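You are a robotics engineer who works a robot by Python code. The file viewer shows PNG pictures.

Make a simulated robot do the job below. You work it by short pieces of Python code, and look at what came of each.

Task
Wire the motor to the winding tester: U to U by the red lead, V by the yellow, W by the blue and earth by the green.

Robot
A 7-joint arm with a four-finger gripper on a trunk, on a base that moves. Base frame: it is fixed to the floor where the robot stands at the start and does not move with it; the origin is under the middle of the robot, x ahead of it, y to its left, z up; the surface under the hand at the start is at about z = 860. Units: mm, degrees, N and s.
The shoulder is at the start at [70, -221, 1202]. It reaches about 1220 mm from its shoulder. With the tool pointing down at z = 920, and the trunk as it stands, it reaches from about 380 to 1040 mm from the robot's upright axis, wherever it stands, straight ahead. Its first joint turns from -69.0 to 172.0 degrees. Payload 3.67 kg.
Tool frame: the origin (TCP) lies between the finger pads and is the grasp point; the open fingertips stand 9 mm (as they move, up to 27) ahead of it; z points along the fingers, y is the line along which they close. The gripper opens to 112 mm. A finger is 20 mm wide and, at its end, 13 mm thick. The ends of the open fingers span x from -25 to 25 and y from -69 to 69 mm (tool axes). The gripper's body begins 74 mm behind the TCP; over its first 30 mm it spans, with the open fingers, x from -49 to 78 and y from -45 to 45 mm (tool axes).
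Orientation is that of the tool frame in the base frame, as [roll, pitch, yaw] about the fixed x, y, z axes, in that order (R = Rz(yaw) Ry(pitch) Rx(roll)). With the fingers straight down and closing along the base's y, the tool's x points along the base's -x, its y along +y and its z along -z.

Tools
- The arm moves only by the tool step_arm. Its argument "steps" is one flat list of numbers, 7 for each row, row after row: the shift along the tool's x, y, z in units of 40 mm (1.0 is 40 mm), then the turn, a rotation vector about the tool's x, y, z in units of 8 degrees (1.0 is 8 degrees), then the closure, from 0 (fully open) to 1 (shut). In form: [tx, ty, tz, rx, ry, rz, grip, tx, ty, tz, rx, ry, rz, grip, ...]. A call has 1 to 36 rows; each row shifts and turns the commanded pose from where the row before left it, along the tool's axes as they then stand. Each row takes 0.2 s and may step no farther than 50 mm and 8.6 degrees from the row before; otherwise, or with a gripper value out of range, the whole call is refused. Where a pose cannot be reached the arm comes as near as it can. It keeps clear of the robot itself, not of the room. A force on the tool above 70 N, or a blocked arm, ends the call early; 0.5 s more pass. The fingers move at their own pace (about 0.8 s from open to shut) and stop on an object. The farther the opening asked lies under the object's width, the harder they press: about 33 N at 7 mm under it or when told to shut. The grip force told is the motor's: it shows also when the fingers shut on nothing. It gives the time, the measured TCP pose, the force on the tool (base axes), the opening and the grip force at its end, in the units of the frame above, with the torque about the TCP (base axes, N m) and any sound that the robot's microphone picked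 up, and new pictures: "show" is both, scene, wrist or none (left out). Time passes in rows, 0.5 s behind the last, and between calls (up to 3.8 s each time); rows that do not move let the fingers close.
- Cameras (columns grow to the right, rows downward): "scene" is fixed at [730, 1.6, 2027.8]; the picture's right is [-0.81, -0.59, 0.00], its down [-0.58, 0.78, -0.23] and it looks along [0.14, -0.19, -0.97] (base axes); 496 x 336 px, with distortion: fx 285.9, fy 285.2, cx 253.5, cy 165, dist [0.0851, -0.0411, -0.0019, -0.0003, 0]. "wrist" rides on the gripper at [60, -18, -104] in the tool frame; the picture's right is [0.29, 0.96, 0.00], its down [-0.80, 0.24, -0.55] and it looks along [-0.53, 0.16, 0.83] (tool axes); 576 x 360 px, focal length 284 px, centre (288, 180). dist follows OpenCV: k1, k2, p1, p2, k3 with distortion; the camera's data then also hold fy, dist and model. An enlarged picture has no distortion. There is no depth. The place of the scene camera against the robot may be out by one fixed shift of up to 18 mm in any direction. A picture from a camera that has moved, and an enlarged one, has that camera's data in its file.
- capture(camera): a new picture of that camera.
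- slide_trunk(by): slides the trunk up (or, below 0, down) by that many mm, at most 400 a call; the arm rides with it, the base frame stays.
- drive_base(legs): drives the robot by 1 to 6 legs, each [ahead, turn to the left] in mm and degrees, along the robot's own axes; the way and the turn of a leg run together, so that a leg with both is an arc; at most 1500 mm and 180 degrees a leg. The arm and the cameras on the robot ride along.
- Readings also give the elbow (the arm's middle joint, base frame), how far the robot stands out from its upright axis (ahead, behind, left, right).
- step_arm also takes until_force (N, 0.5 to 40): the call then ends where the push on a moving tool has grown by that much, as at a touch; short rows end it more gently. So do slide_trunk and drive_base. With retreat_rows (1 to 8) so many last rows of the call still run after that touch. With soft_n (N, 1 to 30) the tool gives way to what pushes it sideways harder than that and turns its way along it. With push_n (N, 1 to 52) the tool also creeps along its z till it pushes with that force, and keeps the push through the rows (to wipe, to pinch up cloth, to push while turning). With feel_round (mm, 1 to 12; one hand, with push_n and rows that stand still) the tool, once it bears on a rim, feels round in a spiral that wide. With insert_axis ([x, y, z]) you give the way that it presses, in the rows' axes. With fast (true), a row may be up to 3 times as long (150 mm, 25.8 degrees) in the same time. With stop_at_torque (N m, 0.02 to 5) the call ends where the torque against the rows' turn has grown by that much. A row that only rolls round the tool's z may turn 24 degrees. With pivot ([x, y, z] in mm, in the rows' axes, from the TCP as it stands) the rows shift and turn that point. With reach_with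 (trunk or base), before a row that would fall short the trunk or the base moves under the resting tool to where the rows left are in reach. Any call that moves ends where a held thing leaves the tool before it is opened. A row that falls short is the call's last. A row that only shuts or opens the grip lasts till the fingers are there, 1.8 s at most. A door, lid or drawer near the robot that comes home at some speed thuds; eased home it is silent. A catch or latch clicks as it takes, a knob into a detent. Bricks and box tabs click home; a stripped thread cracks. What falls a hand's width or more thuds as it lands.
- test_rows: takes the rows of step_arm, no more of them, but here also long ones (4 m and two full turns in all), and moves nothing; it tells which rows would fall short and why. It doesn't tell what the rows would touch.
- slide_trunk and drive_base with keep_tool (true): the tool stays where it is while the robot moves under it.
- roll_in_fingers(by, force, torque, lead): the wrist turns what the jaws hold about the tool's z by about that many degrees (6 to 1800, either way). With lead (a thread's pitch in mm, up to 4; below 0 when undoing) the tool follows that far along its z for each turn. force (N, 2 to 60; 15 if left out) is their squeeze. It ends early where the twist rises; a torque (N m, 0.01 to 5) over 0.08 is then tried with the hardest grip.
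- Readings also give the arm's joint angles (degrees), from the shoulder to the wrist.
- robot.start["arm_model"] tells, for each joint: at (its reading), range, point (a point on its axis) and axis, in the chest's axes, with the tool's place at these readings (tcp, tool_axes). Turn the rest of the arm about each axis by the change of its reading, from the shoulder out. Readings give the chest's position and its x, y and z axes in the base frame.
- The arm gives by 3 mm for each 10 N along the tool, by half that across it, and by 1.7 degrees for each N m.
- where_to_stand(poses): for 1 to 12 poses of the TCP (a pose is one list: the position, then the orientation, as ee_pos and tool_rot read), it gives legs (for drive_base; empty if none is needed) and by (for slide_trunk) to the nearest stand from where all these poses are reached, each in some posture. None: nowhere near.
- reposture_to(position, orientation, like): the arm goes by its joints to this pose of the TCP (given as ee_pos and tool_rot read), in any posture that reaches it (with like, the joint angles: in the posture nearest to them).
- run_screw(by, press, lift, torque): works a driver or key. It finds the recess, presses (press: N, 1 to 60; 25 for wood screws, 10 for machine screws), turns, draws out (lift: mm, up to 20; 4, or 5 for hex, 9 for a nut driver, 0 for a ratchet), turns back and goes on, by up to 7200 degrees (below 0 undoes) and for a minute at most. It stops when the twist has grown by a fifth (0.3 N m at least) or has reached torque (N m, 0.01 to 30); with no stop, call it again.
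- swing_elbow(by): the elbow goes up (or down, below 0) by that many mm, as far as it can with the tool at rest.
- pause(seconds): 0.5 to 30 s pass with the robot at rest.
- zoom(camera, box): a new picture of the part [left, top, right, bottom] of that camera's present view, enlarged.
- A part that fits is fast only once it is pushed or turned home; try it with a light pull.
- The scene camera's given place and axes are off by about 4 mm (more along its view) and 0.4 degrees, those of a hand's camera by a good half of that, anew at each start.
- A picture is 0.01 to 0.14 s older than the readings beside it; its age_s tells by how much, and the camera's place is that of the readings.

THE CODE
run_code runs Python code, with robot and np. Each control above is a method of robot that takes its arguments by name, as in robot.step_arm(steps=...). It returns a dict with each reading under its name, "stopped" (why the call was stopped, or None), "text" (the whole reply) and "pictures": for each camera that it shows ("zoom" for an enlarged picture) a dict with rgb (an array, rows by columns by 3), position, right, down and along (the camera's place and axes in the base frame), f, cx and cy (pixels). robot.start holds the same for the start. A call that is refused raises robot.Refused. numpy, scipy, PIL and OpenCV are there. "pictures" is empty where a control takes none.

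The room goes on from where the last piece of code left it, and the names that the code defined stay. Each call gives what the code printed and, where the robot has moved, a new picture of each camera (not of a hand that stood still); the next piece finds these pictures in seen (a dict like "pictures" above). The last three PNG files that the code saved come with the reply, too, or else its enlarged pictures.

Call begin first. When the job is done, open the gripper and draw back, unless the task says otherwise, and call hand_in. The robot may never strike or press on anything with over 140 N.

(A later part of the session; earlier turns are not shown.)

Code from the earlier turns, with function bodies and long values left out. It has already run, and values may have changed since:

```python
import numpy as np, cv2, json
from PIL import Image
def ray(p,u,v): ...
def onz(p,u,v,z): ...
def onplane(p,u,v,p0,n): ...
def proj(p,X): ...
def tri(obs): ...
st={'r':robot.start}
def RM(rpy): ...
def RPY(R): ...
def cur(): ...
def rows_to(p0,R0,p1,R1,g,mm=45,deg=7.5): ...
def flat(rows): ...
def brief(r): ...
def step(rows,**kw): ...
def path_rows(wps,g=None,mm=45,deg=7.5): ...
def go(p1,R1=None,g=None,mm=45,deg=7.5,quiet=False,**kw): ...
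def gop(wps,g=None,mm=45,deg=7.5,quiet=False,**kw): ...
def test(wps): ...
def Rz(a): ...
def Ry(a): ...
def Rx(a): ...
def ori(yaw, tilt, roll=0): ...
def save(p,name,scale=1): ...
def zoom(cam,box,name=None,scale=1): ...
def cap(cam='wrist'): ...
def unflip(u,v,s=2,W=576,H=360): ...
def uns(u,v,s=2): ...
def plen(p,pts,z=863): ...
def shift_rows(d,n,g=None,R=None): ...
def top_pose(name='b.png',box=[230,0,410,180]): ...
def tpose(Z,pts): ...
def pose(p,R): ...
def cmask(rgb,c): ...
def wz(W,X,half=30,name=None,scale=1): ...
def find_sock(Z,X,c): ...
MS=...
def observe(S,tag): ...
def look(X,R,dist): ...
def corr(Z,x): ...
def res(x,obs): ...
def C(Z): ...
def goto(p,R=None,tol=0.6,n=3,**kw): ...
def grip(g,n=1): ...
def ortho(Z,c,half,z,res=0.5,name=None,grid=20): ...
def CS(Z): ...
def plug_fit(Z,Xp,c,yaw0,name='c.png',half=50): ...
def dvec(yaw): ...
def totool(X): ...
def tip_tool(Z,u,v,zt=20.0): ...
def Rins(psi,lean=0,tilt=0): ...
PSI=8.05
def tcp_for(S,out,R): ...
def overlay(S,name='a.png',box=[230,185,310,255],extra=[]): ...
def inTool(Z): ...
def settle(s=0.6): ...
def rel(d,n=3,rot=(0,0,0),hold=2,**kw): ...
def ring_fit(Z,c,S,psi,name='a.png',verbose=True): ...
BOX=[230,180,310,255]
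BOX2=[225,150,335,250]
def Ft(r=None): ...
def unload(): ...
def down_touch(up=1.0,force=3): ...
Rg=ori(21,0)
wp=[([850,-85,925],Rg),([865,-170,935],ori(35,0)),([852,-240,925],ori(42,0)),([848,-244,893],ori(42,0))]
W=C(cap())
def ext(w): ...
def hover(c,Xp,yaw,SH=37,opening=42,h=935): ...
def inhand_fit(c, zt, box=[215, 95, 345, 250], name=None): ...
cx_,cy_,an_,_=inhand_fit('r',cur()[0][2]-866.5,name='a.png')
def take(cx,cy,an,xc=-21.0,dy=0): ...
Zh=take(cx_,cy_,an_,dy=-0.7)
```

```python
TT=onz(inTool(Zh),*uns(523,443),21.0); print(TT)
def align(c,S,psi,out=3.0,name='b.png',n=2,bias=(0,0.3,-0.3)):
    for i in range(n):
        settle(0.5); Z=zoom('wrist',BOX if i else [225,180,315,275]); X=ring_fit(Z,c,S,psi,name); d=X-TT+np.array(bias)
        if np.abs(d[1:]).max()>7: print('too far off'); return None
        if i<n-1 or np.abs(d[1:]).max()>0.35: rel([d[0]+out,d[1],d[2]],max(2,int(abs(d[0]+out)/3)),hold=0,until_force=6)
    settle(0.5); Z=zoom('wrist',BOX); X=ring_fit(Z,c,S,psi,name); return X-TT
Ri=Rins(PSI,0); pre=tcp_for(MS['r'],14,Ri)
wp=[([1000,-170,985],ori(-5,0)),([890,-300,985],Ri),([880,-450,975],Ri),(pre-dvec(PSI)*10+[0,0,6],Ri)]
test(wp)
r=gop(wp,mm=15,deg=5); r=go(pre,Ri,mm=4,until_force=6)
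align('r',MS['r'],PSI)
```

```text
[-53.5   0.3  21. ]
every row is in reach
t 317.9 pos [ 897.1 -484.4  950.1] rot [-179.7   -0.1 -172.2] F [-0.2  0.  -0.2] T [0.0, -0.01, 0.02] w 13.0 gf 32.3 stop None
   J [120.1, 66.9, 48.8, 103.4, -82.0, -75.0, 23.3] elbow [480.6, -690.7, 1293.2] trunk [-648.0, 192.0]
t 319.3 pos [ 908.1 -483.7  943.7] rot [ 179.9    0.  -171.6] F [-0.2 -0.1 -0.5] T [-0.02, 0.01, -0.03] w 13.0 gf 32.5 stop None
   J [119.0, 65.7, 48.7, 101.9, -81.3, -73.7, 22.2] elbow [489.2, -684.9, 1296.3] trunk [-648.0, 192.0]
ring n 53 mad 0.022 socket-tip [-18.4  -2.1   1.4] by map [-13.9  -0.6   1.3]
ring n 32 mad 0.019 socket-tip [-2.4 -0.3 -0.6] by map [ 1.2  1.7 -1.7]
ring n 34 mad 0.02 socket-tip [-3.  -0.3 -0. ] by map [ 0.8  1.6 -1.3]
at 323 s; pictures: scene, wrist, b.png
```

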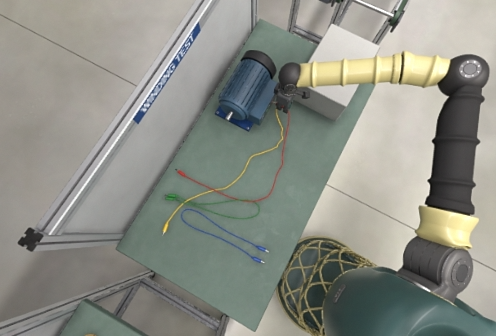

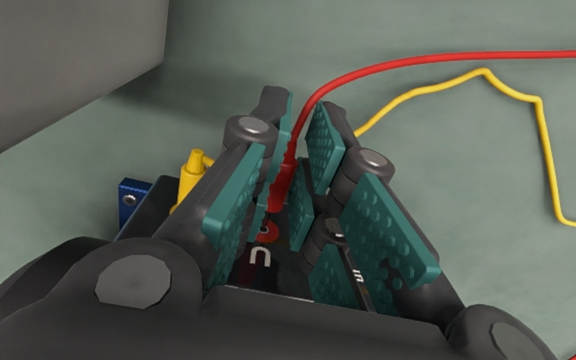

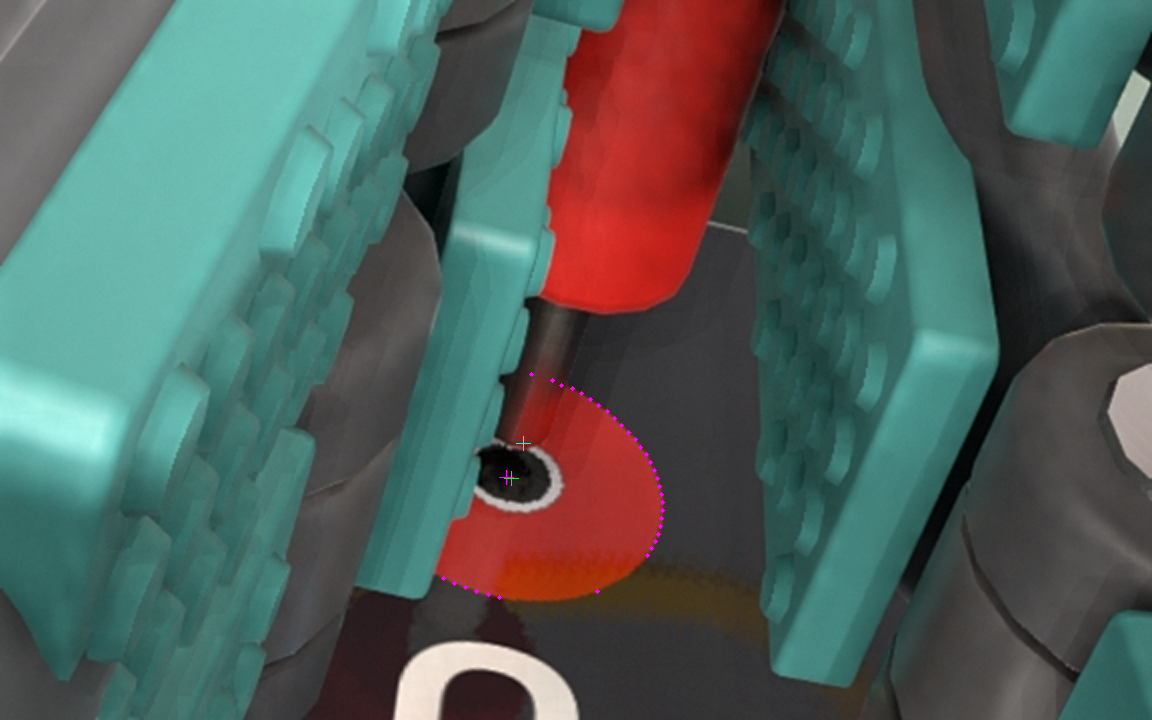

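```python
def feed(n=16,name='b.png',fmax=20):
    snap=False; tot=0
    for i in range(n):
        r=rel([-2,0,0],2,hold=3); tot+=2; F=Ft(); h=[l for l in r['text'].split('\n') if 'heard' in l]
        print(tot,'F tool',F,r['ft_torque'],r['stopped'],h)
        snap=snap or any('snap' in l for l in h)
        if r['stopped'] or F[0]>fmax or (tot<=10 and F[0]>7.5) or np.hypot(F[1],F[2])>9: break
    Z=zoom('wrist',BOX2); Image.fromarray(np.clip(cv2.resize(Z['rgb'],None,fx=2,fy=2,interpolation=cv2.INTER_CUBIC).astype(float)*1.3,0,255).astype(np.uint8)).save(name)
    return snap
print(feed())
```

```text
2 F tool [ 0.8 -0.5  0.9] [-0.01, 0.02, 0.02] None []
4 F tool [ 1.1  0.2 -1.8] [0.04, -0.03, 0.0] None []
6 F tool [ 0.5 -0.5 -2. ] [0.02, -0.1, -0.02] None []
8 F tool [ 3.6  0.6 -0.7] [0.01, -0.05, 0.05] None []
10 F tool [ 3.2  1.8 -1.4] [0.03, -0.01, 0.08] None []
12 F tool [ 2.5  2.4 -1.6] [0.04, -0.01, 0.12] None []
14 F tool [ 6.1  2.4 -1.9] [0.04, 0.04, 0.08] None []
16 F tool [ 8.5  1.5 -1.7] [-0.04, 0.09, 0.03] None []
18 F tool [ 9.  1. -3.] [0.05, 0.02, 0.08] None []
20 F tool [ 9.3  2.3 -3.6] [0.02, 0.07, 0.11] None ['heard: snap']
22 F tool [12.6  3.2 -1.4] [0.06, 0.17, 0.08] None []
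24 F tool [18.1 -0.2 -4.3] [-0.03, 0.15, -0.01] None []
26 F tool [23.5  0.6 -4.8] [-0.01, 0.26, -0.03] None []
True
at 337 s; pictures: scene, wrist, b.png
```

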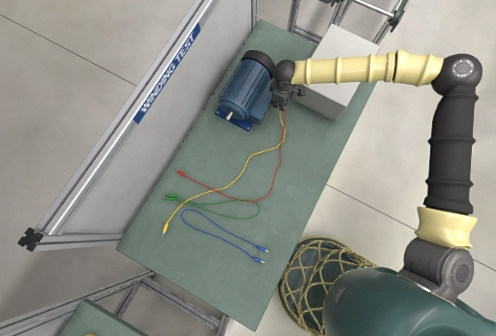

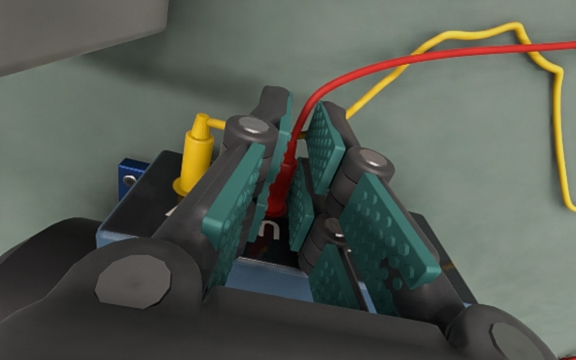

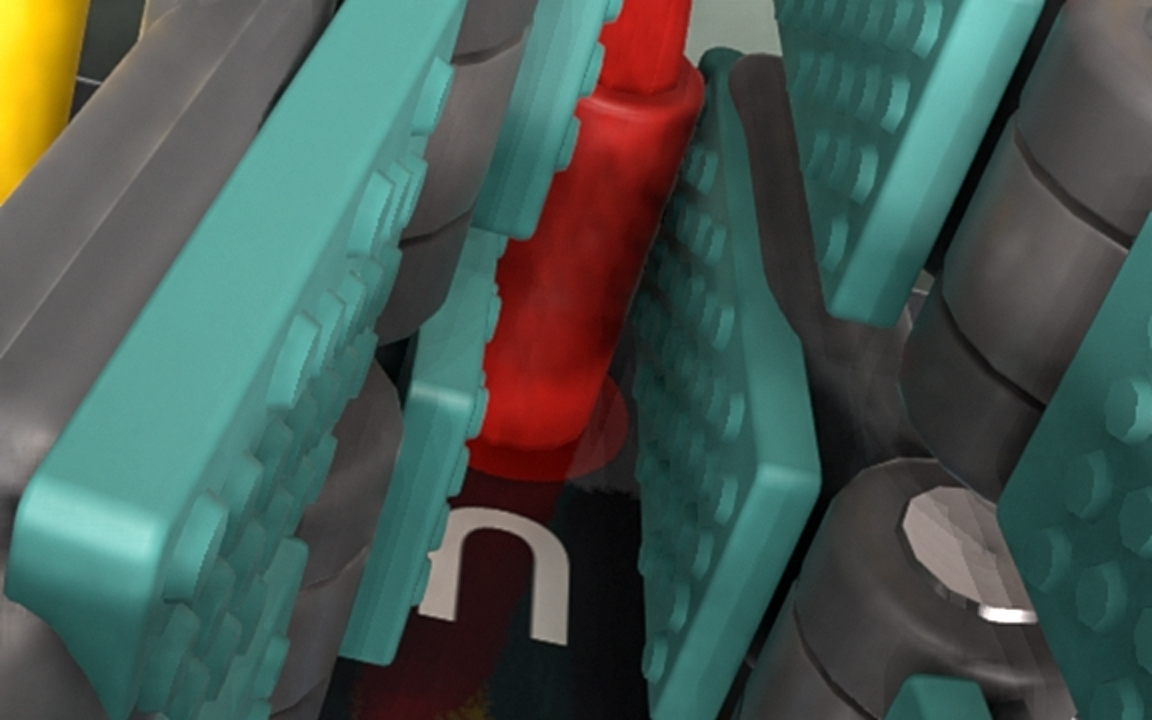

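```python
def release(up=50):
    unload(); r=grip(0.8); r=rel([0,0,-up],10,until_force=6); brief(r)
release()
r=gop([([880,-400,1080],ori(8,0)),look([930,40,862],ori(20,0),330)],g=0)
W=C(cap()); _=ortho(W,(940,40),200,862,0.45,'a.png',20)
Zs=zoom('scene',[130,130,310,280],'b.png',2)
```

```text
unload [16.9  1.  -3.8]
unload [ 9.   0.8 -1.4]
unload [ 3.9  0.8 -1. ]
unload [ 2.1  1.4 -0.2]
t 342.4 pos [ 940.6 -479.8  942.3] rot [ 179.8   -0.2 -171.7] F [ 0.8  0.5 -0.2] T [0.01, 0.04, 0.0] w 22.5 gf 0.0 stop None
   J [116.9, 62.2, 49.8, 97.1, -79.3, -73.0, 20.4] elbow [521.4, -671.8, 1302.4] trunk [-648.0, 192.0]
t 345.1 pos [ 940.3 -481.5  993.3] rot [ 179.8   -0.3 -171.7] F [-0.4  0.7  0.1] T [-0.02, 0.02, -0.01] w 22.5 gf 0.0 stop None
   J [120.5, 62.6, 50.9, 97.1, -77.6, -77.3, 20.0] elbow [508.9, -674.5, 1313.6] trunk [-648.0, 192.0]
t 348.6 pos [ 876.1   -8.5 1053.9] rot [-179.7    0.4 -160.2] F [ 0.  -0.1  0.3] T [0.0, 0.0, -0.01] w 112.1 gf 0.1 stop None
   J [119.0, 27.4, 63.5, 108.8, -69.2, -71.3, 52.1] elbow [697.4, -430.7, 1417.4] trunk [-648.0, 192.0]
at 349 s; pictures: scene, wrist, a.png, b.png
```

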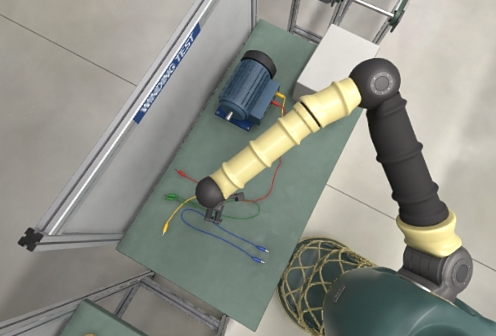

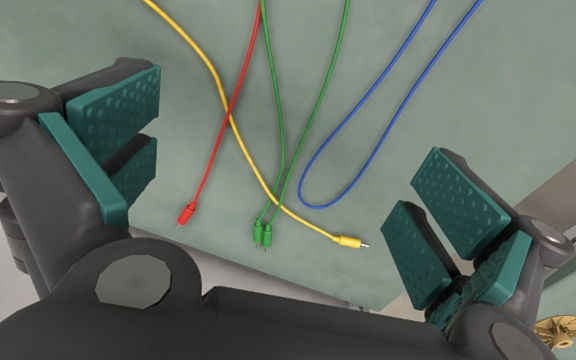

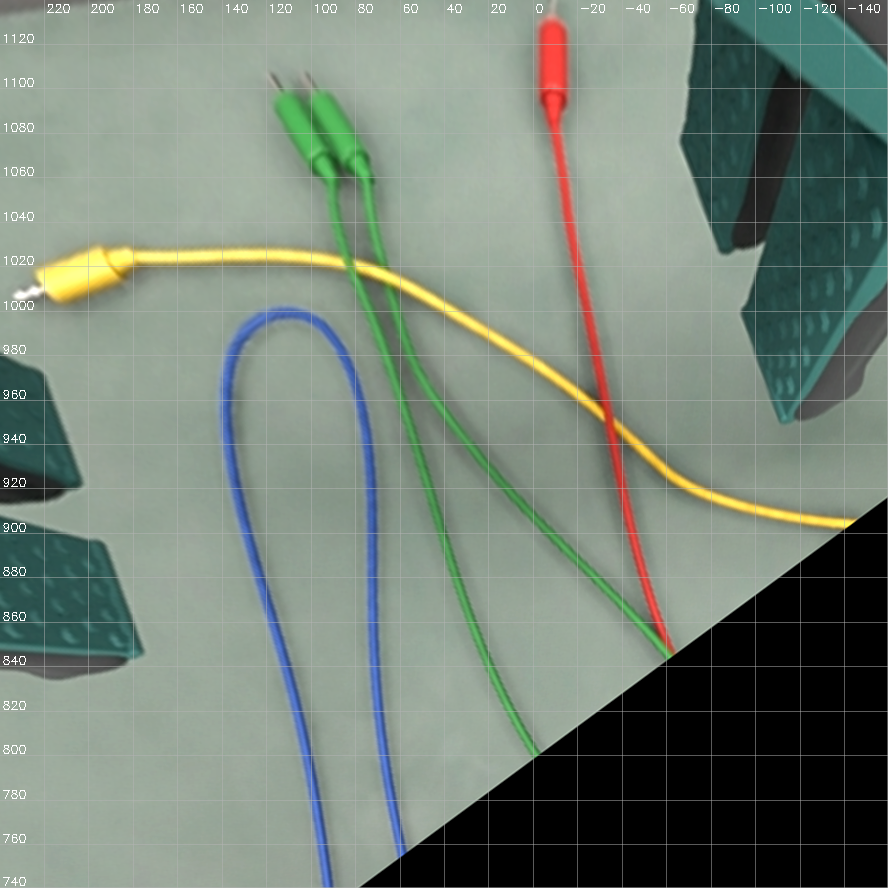

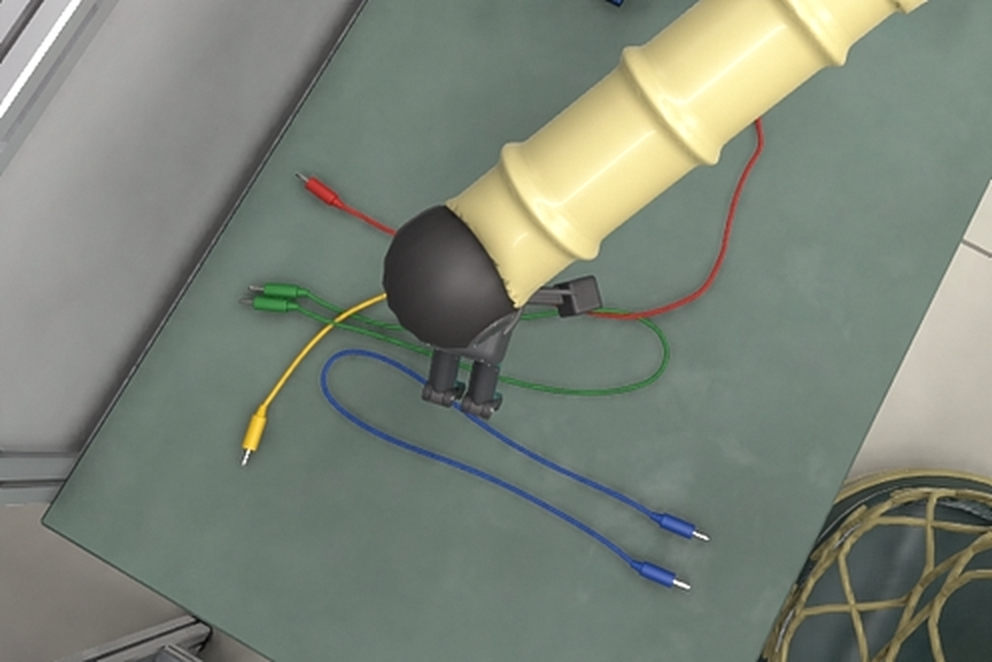

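```python
Rg=ori(16,0)
r=go([899,39,915],Rg,g=0.84)
down_touch(0.6)
r=grip(1.0)
wp=[([905,41,930],Rg),([950,55,1020],Rg),([1005,72,1110],Rg),([1010,65,1150],Rg)]
r=gop(wp,mm=10,deg=4); settle(1.0)
Zs=zoom('scene',[130,110,310,260],'b.png',2)
```

```text
t 350.5 pos [893.7  38.9 912.5] rot [ 179.9   -0.1 -164.1] F [ 0.7 -0.7 -0.3] T [0.06, -0.01, -0.02] w 18.1 gf 0.0 stop None
   J [109.3, 19.6, 58.8, 103.5, -76.1, -62.9, 59.3] elbow [750.8, -369.2, 1345.7] trunk [-648.0, 192.0]
touch at [895.0, 37.4, 886.5] True
t 356.3 pos [895.9  37.3 888.2] rot [ 179.9   -0.1 -164.1] F [0.1 0.8 0.5] T [-0.02, -0.02, 0.06] w 2.6 gf 33.0 stop None
   J [107.5, 19.2, 57.7, 102.8, -77.8, -61.4, 59.6] elbow [756.5, -369.2, 1334.7] trunk [-648.0, 192.0]
t 363.2 pos [1009.1   65.1 1151.1] rot [ 179.9   -0.1 -164.1] F [ 0.  -0.4 -0.1] T [-0.02, -0.02, -0.02] w 2.6 gf 32.9 stop None
   J [117.4, 14.8, 68.4, 80.5, -61.3, -81.9, 42.4] elbow [732.6, -323.7, 1424.2] trunk [-648.0, 192.0]
at 364 s; pictures: scene, wrist, b.png
```

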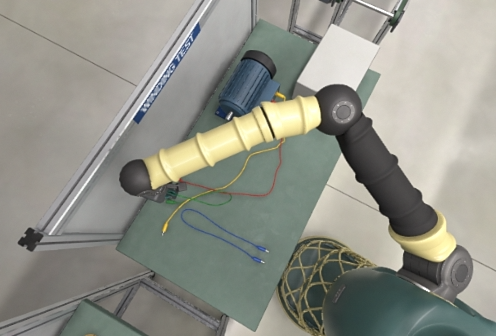

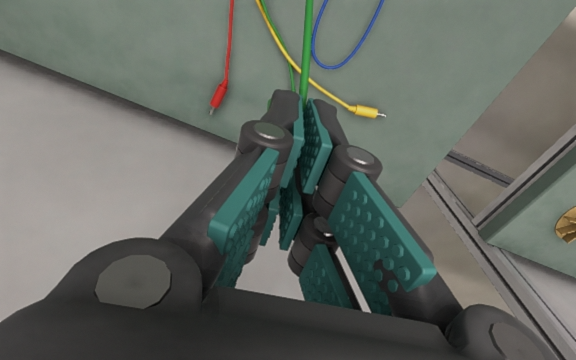

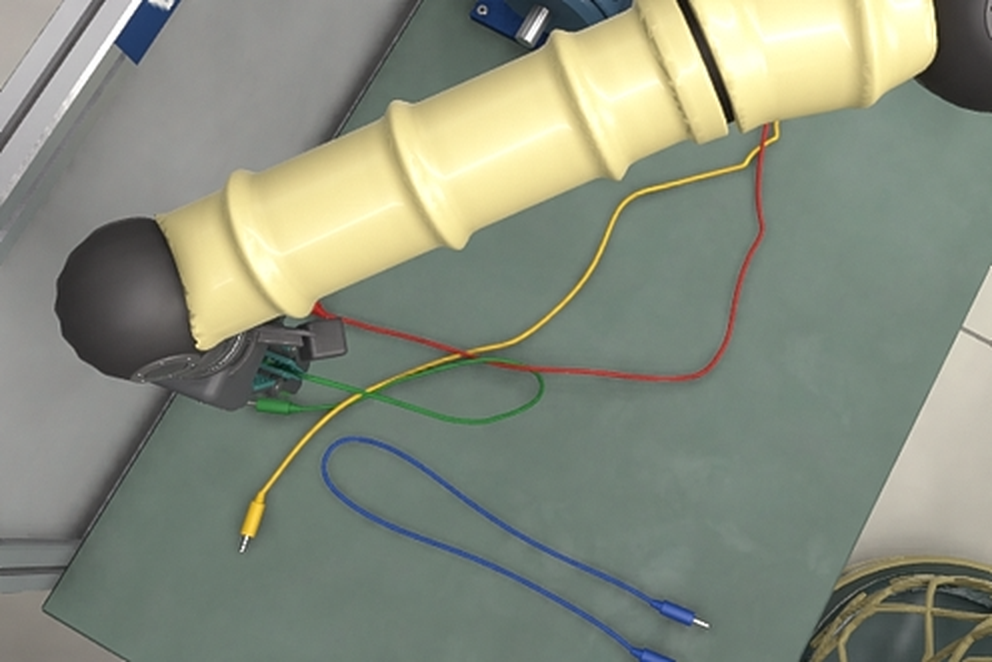

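```python
r=go([1015,-150,1150],ori(10,0),mm=10); settle(1.5)
Zs=zoom('scene',[140,100,300,220],'a.png',2)
wp=[([1010,-152,1085],None),([960,-158,1060],None),([905,-165,1015],None),([862,-170,960],None),([832,-174,915],None),([812,-177,893],None)]
r=gop(wp,mm=8)
Zs=zoom('scene',[130,110,310,260],'b.png',2)
```

```text
t 373.4 pos [1014.4 -150.1 1149.7] rot [-179.9    0.1 -169.6] F [ 0.3 -0.2  0.5] T [0.02, 0.04, -0.03] w 2.6 gf 32.7 stop None
   J [120.6, 33.3, 63.6, 89.0, -64.6, -82.8, 37.5] elbow [667.0, -484.0, 1417.8] trunk [-648.0, 192.0]
t 385.6 pos [ 812.4 -177.2  893. ] rot [-179.9    0.1 -169.6] F [-0.5  0.2  0.1] T [-0.02, 0.01, -0.02] w 1.9 gf 32.9 stop None
   J [113.0, 44.8, 51.4, 122.2, -87.4, -63.2, 60.7] elbow [637.3, -569.9, 1328.6] trunk [-648.0, 192.0]
at 386 s; pictures: scene, wrist, a.png, b.png
```

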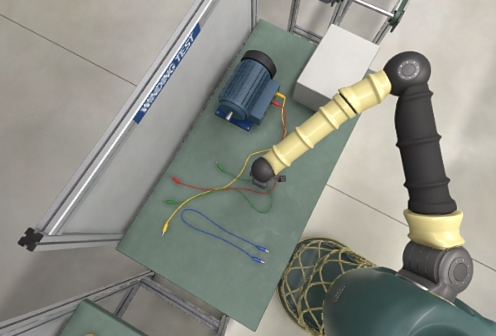

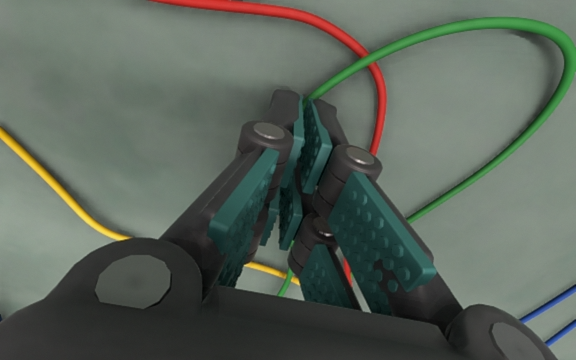

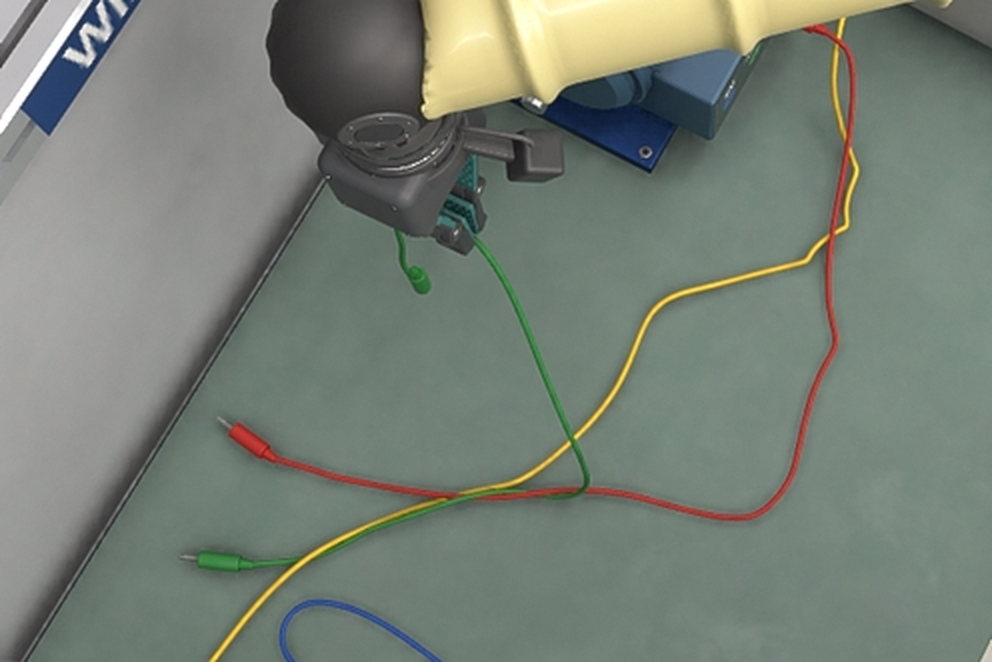

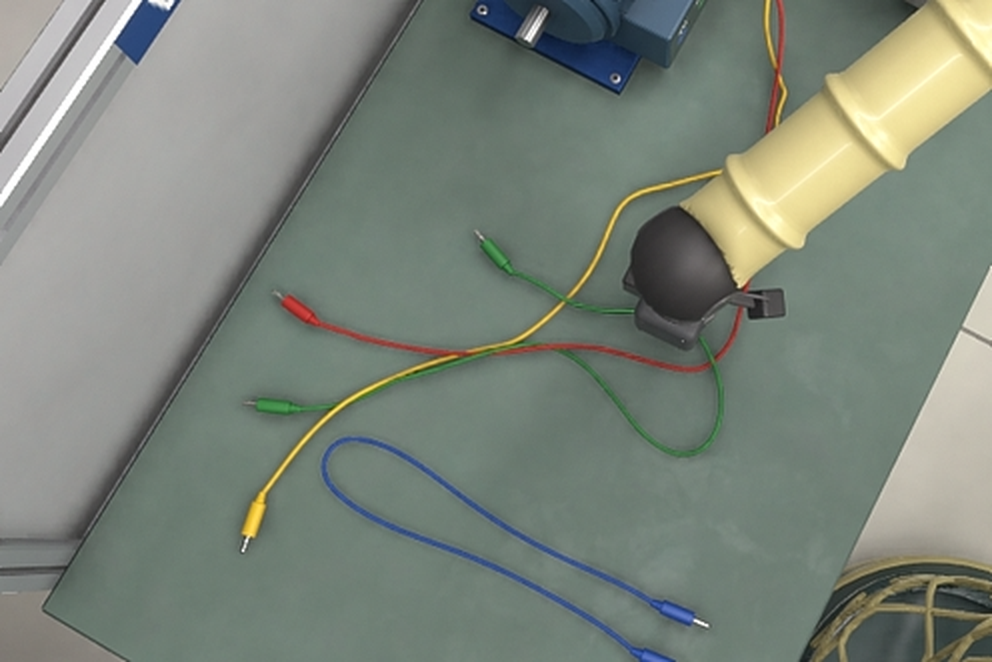

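```python
def scene_plug(Z,tip,tail):
    a=onz(CS(Z),*uns(*tip),866.5); b=onz(CS(Z),*uns(*tail),866.5); d=a-b
    return b+d*0.45,np.degrees(np.arctan2(d[1],d[0]))
Xp,yaw=scene_plug(Zs,(477,232),(512,273)); print(Xp,yaw)
r=grip(0.8); r=rel([0,0,-70],5)
Xp,yaw=hover('g',Xp,yaw)
cx_,cy_,an_,_=inhand_fit('g',cur()[0][2]-866.5,name='a.png')
```

```text
[ 988.4 -125.8  866.5] -13.09298707015082
t 386.8 pos [ 813.  -176.8  892.4] rot [ 180.     0.1 -170.1] F [-0.9 -0.2 -0.4] T [-0.01, -0.01, 0.0] w 21.9 gf 0.1 stop None
   J [113.0, 44.7, 51.4, 122.3, -87.4, -63.2, 61.3] elbow [636.4, -570.6, 1331.4] trunk [-648.0, 192.0]
plug centre [ 984.7 -148.4] yaw -13.9 ext 18.6 -19.0 w 12.7
in tool: centre x -22.9 y -0.4 angle -0.3 width 12.4  xmin -42.0
at 392 s; pictures: scene, wrist, c.png, a.png
```

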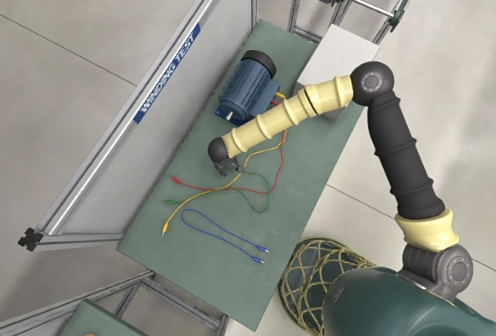

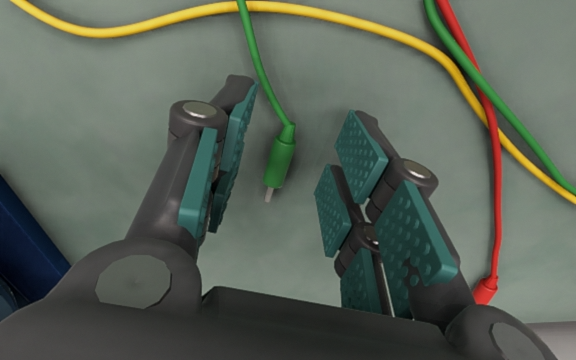

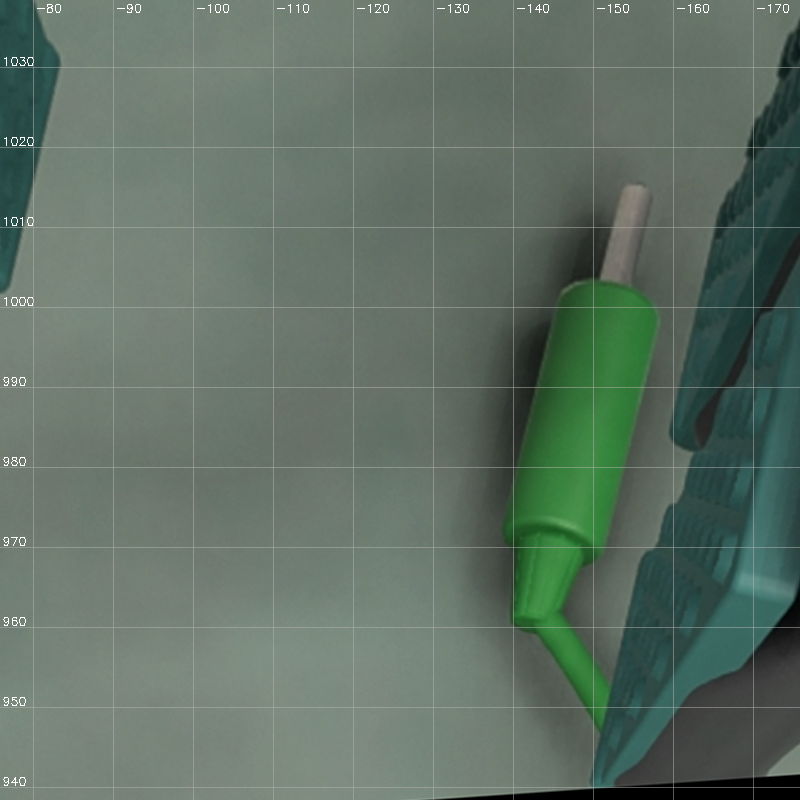

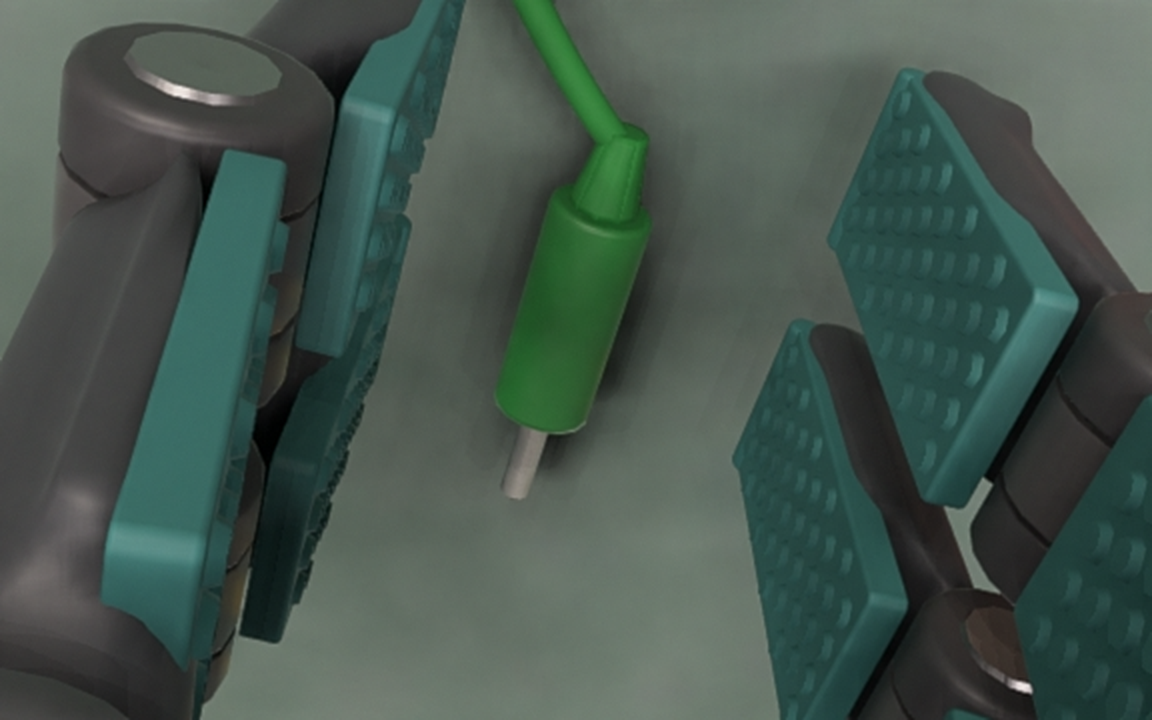

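```python
Zh=take(cx_,cy_,an_,dy=-2.0)
```

```text
touch at [966.4, -144.9, 886.9] True
t 398.1 pos [ 966.5 -145.9  889.9] rot [-179.8    0.1  166.2] F [-0.2  0.1 -0.6] T [0.01, 0.0, -0.04] w 12.8 gf 33.1 stop None
   J [108.1, 33.9, 54.4, 99.3, -78.0, -63.6, 71.5] elbow [704.3, -492.2, 1321.8] trunk [-648.0, 192.0]
t 399.8 pos [ 965.8 -145.   918.5] rot [-179.8    0.1  166.2] F [ 0.2 -0.5  0.4] T [-0.01, 0.02, 0.01] w 12.8 gf 33.1 stop None
   J [110.6, 34.2, 54.6, 99.9, -76.1, -65.0, 70.9] elbow [698.9, -493.3, 1340.0] trunk [-648.0, 192.0]
at 400 s; pictures: scene, wrist, a.png
```

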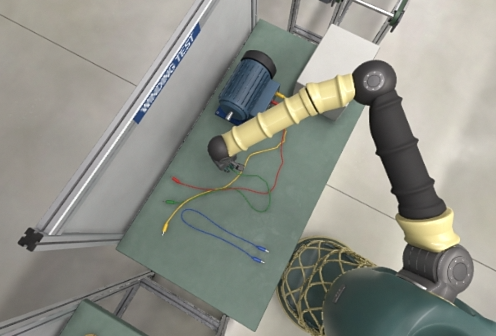

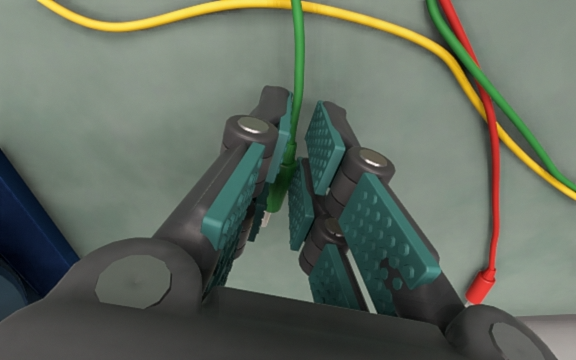

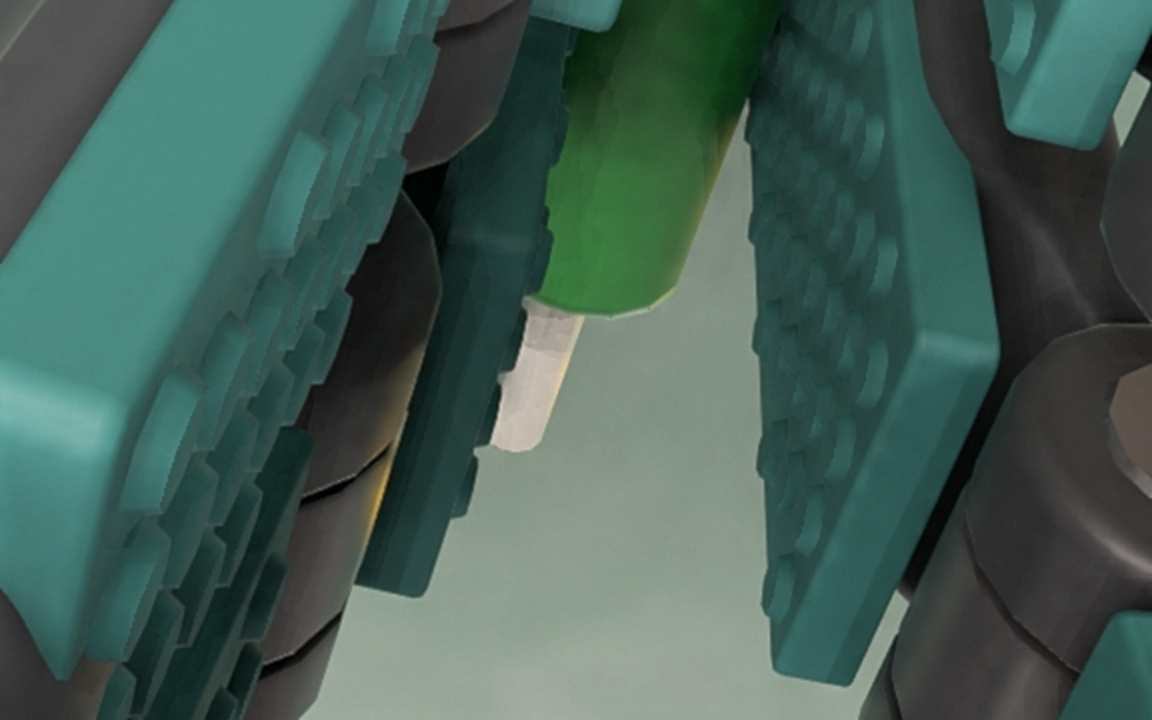

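```python
TT=onz(inTool(Zh),*uns(516,445),21.7); print(TT)
Ri=Rins(PSI,0); pre=tcp_for(MS['g'],12,Ri)
wp=[([930,-190,985],ori(-5,0)),([880,-300,985],Ri),([880,-420,975],Ri),(pre-dvec(PSI)*10+[0,0,6],Ri)]
r=gop(wp,mm=15,deg=5); r=go(pre,Ri,mm=4,until_force=6)
align('g',MS['g'],PSI)
```

```text
[-54.4  -0.   21.7]
t 405.8 pos [ 893.7 -442.4  950.5] rot [ 179.9    0.1 -172. ] F [-0.1 -0.2 -0.3] T [-0.01, -0.03, 0.02] w 12.8 gf 32.7 stop None
   J [120.3, 64.6, 48.5, 106.1, -81.3, -73.6, 27.5] elbow [494.6, -680.8, 1302.5] trunk [-648.0, 192.0]
t 406.9 pos [ 902.  -441.7  944.1] rot [ 179.9    0.1 -172. ] F [-0.7 -0.3  0. ] T [0.0, 0.0, 0.04] w 12.8 gf 33.2 stop None
   J [117.7, 64.1, 50.2, 105.0, -82.0, -73.1, 27.4] elbow [505.4, -676.9, 1298.1] trunk [-648.0, 192.0]
ring n 57 mad 0.027 socket-tip [-17.   -0.8   0.6] by map [-12.7   1.    0. ]
ring n 45 mad 0.017 socket-tip [-3.4 -1.1 -0.7] by map [ 1.5 -0.5 -2. ]
ring n 46 mad 0.018 socket-tip [-3.8 -0.5  0.3] by map [ 0.3  3.  -0.4]
at 411 s; pictures: scene, wrist, b.png
```

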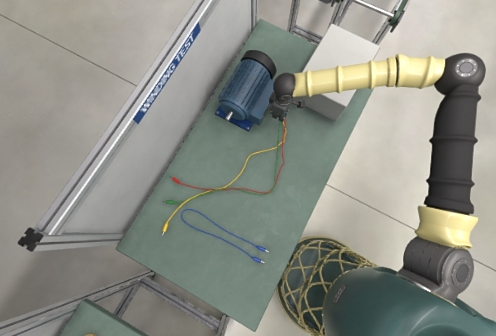

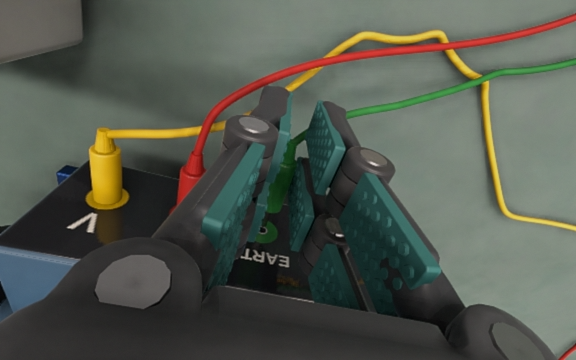

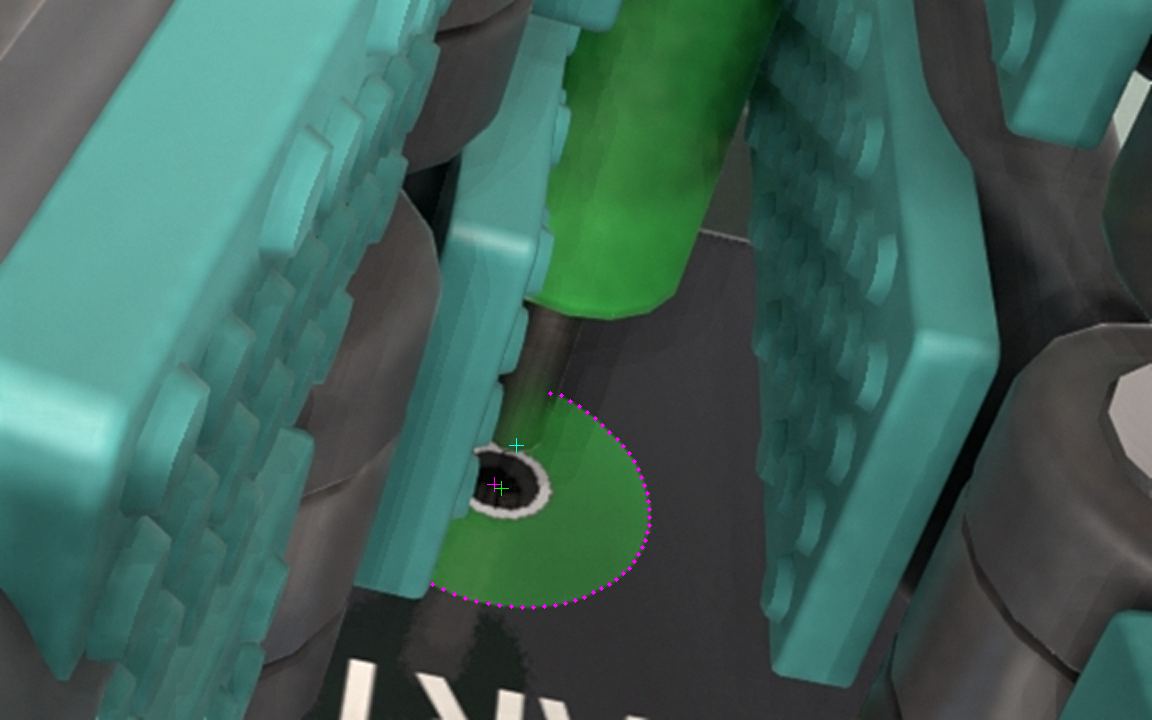

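```python
print(feed(fmax=17))
```

```text
2 F tool [ 0.1 -1.1  0.1] [0.0, 0.0, -0.01] None []
4 F tool [ 2.3 -0.2 -1.5] [0.02, 0.0, 0.01] None []
6 F tool [ 3.4 -1.  -3.2] [0.0, -0.14, -0.03] None []
8 F tool [ 3.3 -0.8 -3.4] [-0.02, -0.09, -0.03] None []
10 F tool [ 3.2  0.3 -1.8] [0.01, -0.06, -0.04] None []
12 F tool [ 3.9 -0.2 -2.4] [-0.02, -0.02, 0.07] None []
14 F tool [ 6.1  1.6 -2.5] [0.02, 0.07, 0.09] None []
16 F tool [ 9.   0.5 -1.5] [-0.01, 0.08, 0.03] None []
18 F tool [ 9.4 -2.2 -2. ] [-0.03, 0.08, -0.07] None []
20 F tool [ 9.2 -1.7 -2. ] [-0.06, 0.08, -0.06] None ['heard: snap']
22 F tool [11.1  0.5 -2.4] [0.04, 0.14, 0.06] None []
24 F tool [19.7  1.6 -3.6] [0.04, 0.24, 0.03] None []
True
at 425 s; pictures: scene, wrist, b.png
```

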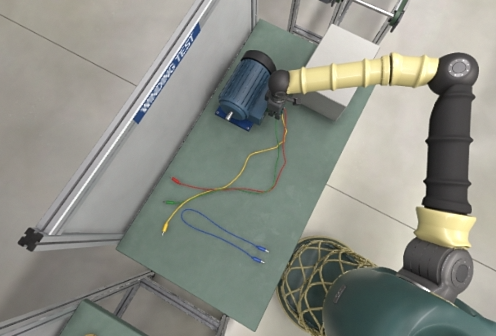

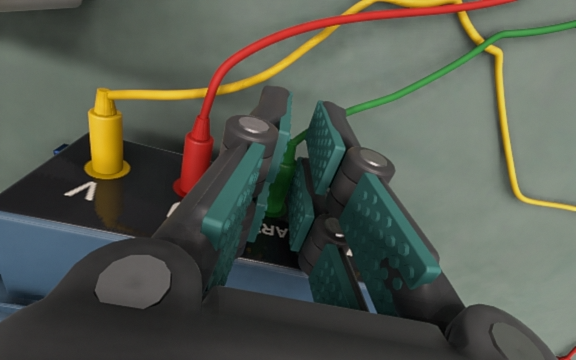

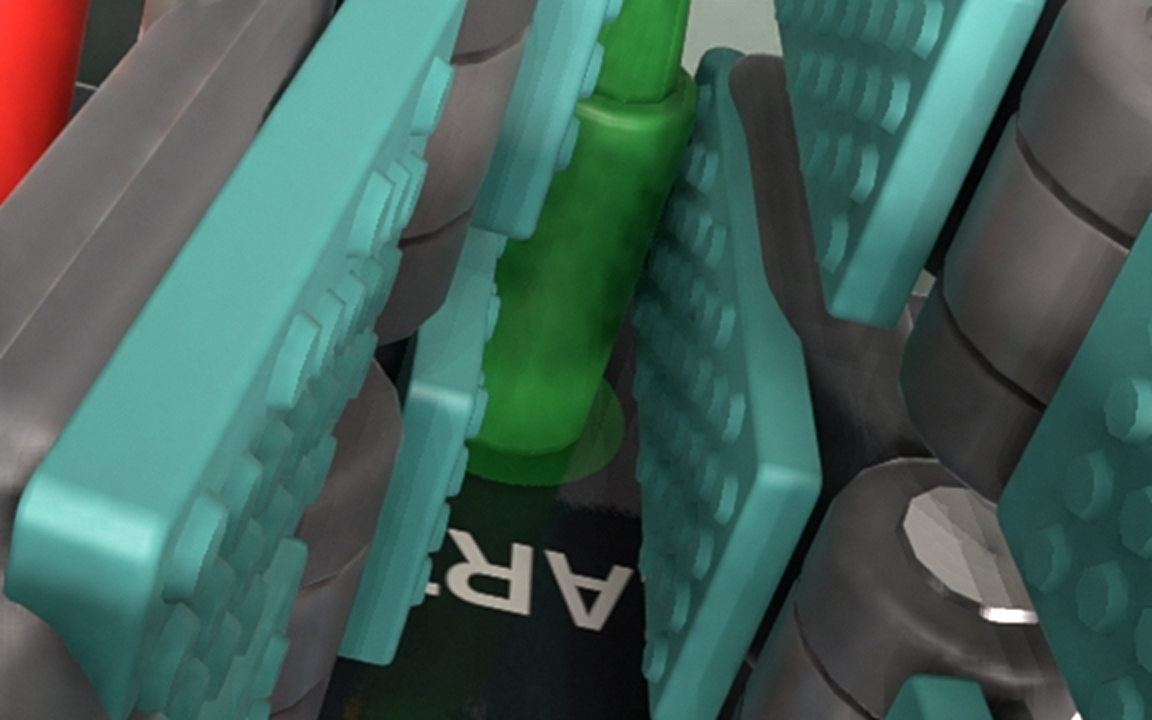

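```python
release()
wp=[([860,-380,1060],ori(8,0)),([770,-100,1030],ori(100,0)),([700,45,980],ori(194,0))]
test(wp); r=gop(wp,g=0.5)
Xp,yaw=hover('b',[658,37.5,866.5],194,opening=28)
cx_,cy_,an_,_=inhand_fit('b',cur()[0][2]-866.5,name='a.png')
```

```text
unload [11.3 -0.1 -2.3]
unload [ 6.   1.5 -2.7]
unload [ 3.6  0.8 -1.1]
unload [-0.4 -0.5 -1.3]
t 429.6 pos [ 932.4 -437.8  942.5] rot [ 179.8    0.1 -171.9] F [-0.2  0.2 -0.3] T [-0.01, -0.02, -0.01] w 22.8 gf 0.4 stop None
   J [117.1, 60.7, 50.1, 100.7, -79.7, -72.1, 25.7] elbow [527.2, -664.2, 1307.9] trunk [-648.0, 192.0]
t 432.2 pos [ 932.7 -439.3  993.1] rot [ 179.7    0.2 -172.1] F [-0.3 -0.5  1.1] T [-0.01, -0.02, -0.01] w 22.8 gf 0.0 stop None
   J [120.8, 61.0, 51.0, 100.8, -77.6, -76.2, 25.1] elbow [520.3, -664.7, 1318.7] trunk [-648.0, 192.0]
every row is in reach
t 438.9 pos [700.1  45.3 980.7] rot [179.5   0.5  14.3] F [-0.2  0.8 -0.2] T [0.01, -0.01, 0.03] w 55.6 gf 0.0 stop None
   J [108.5, 24.8, 72.2, 127.8, -82.0, -72.7, -95.5] elbow [736.2, -409.2, 1344.1] trunk [-648.0, 192.0]
Traceback (most recent call last):
  File "code80", line 5, in <module>
    Xp,yaw=hover('b',[658,37.5,866.5],194,opening=28)
           ~~~~~^^^^^^^^^^^^^^^^^^^^^^^^^^^^^^^^^^^^^
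  File "code69", line 7, in hover
    W=C(cap()); Zp=C(wz(W,Xp,70)); Xp,yaw=plug_fit(Zp,Xp,c,yaw,'c.png')
                                          ~~~~~~~~^^^^^^^^^^^^^^^^^^^^^
  File "code52", line 23, in plug_fit
    _,mu,yaw,_,_,_=out[0]
                   ~~~^^^
IndexError: list index out of range
at 440 s; pictures: scene, wrist, c.png
```

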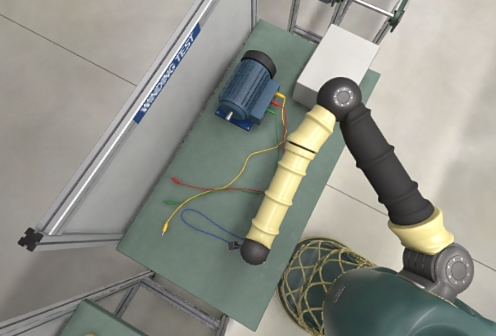

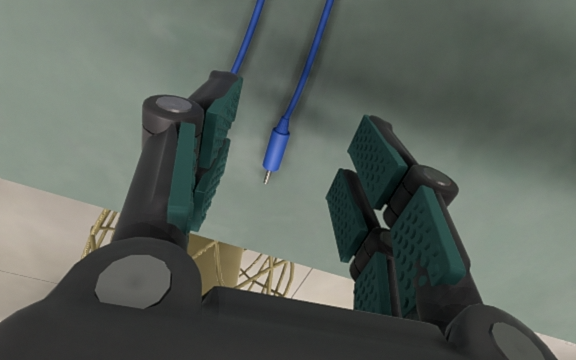

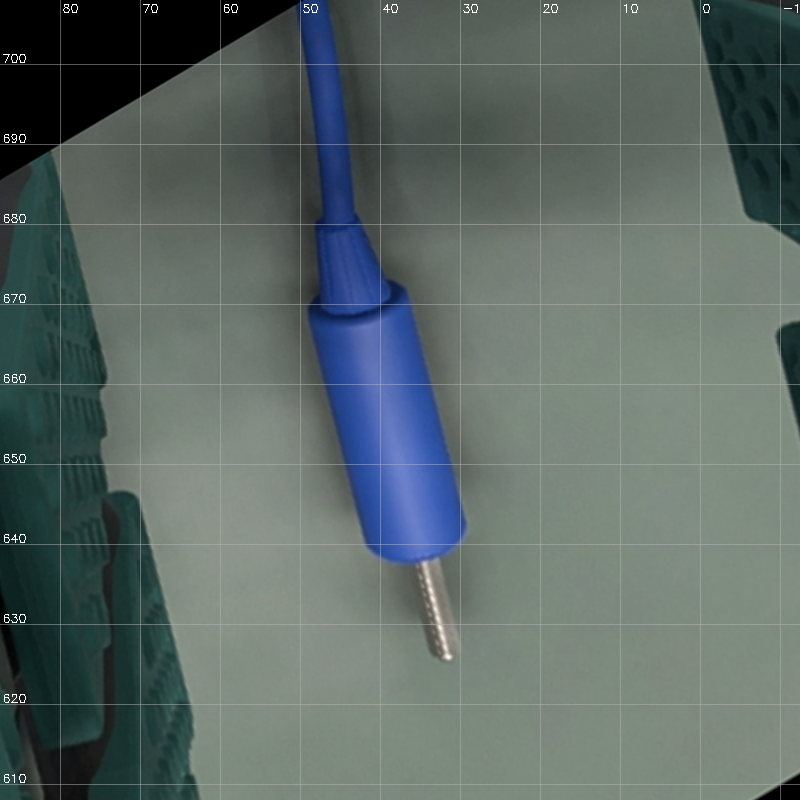

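```python
def cmask(rgb,c):
    h=cv2.cvtColor(cv2.GaussianBlur(rgb,(3,3),0),cv2.COLOR_RGB2HSV).astype(int); H,S,V=h[...,0],h[...,1],h[...,2]
    if c=='r': m=((H<8)|(H>170))&(S>100)&(V>50)
    if c=='y': m=(H>15)&(H<32)&(S>100)&(V>70)
    if c=='g': m=(H>48)&(H<72)&(S>85)&(V>45)
    if c=='b': m=(H>104)&(H<124)&(S>80)&(V>55)
    return m.astype(np.uint8)
Xp,yaw=hover('b',[655,39,866.5],194,opening=28)
cx_,cy_,an_,_=inhand_fit('b',cur()[0][2]-866.5,name='a.png')
```

```text
plug centre [657.1  39.1] yaw -165.7 ext 18.5 -19.3 w 13.1
in tool: centre x -23.5 y 2.2 angle -0.1 width 13.0  xmin -42.2
at 443 s; pictures: scene, wrist, c.png, a.png
```

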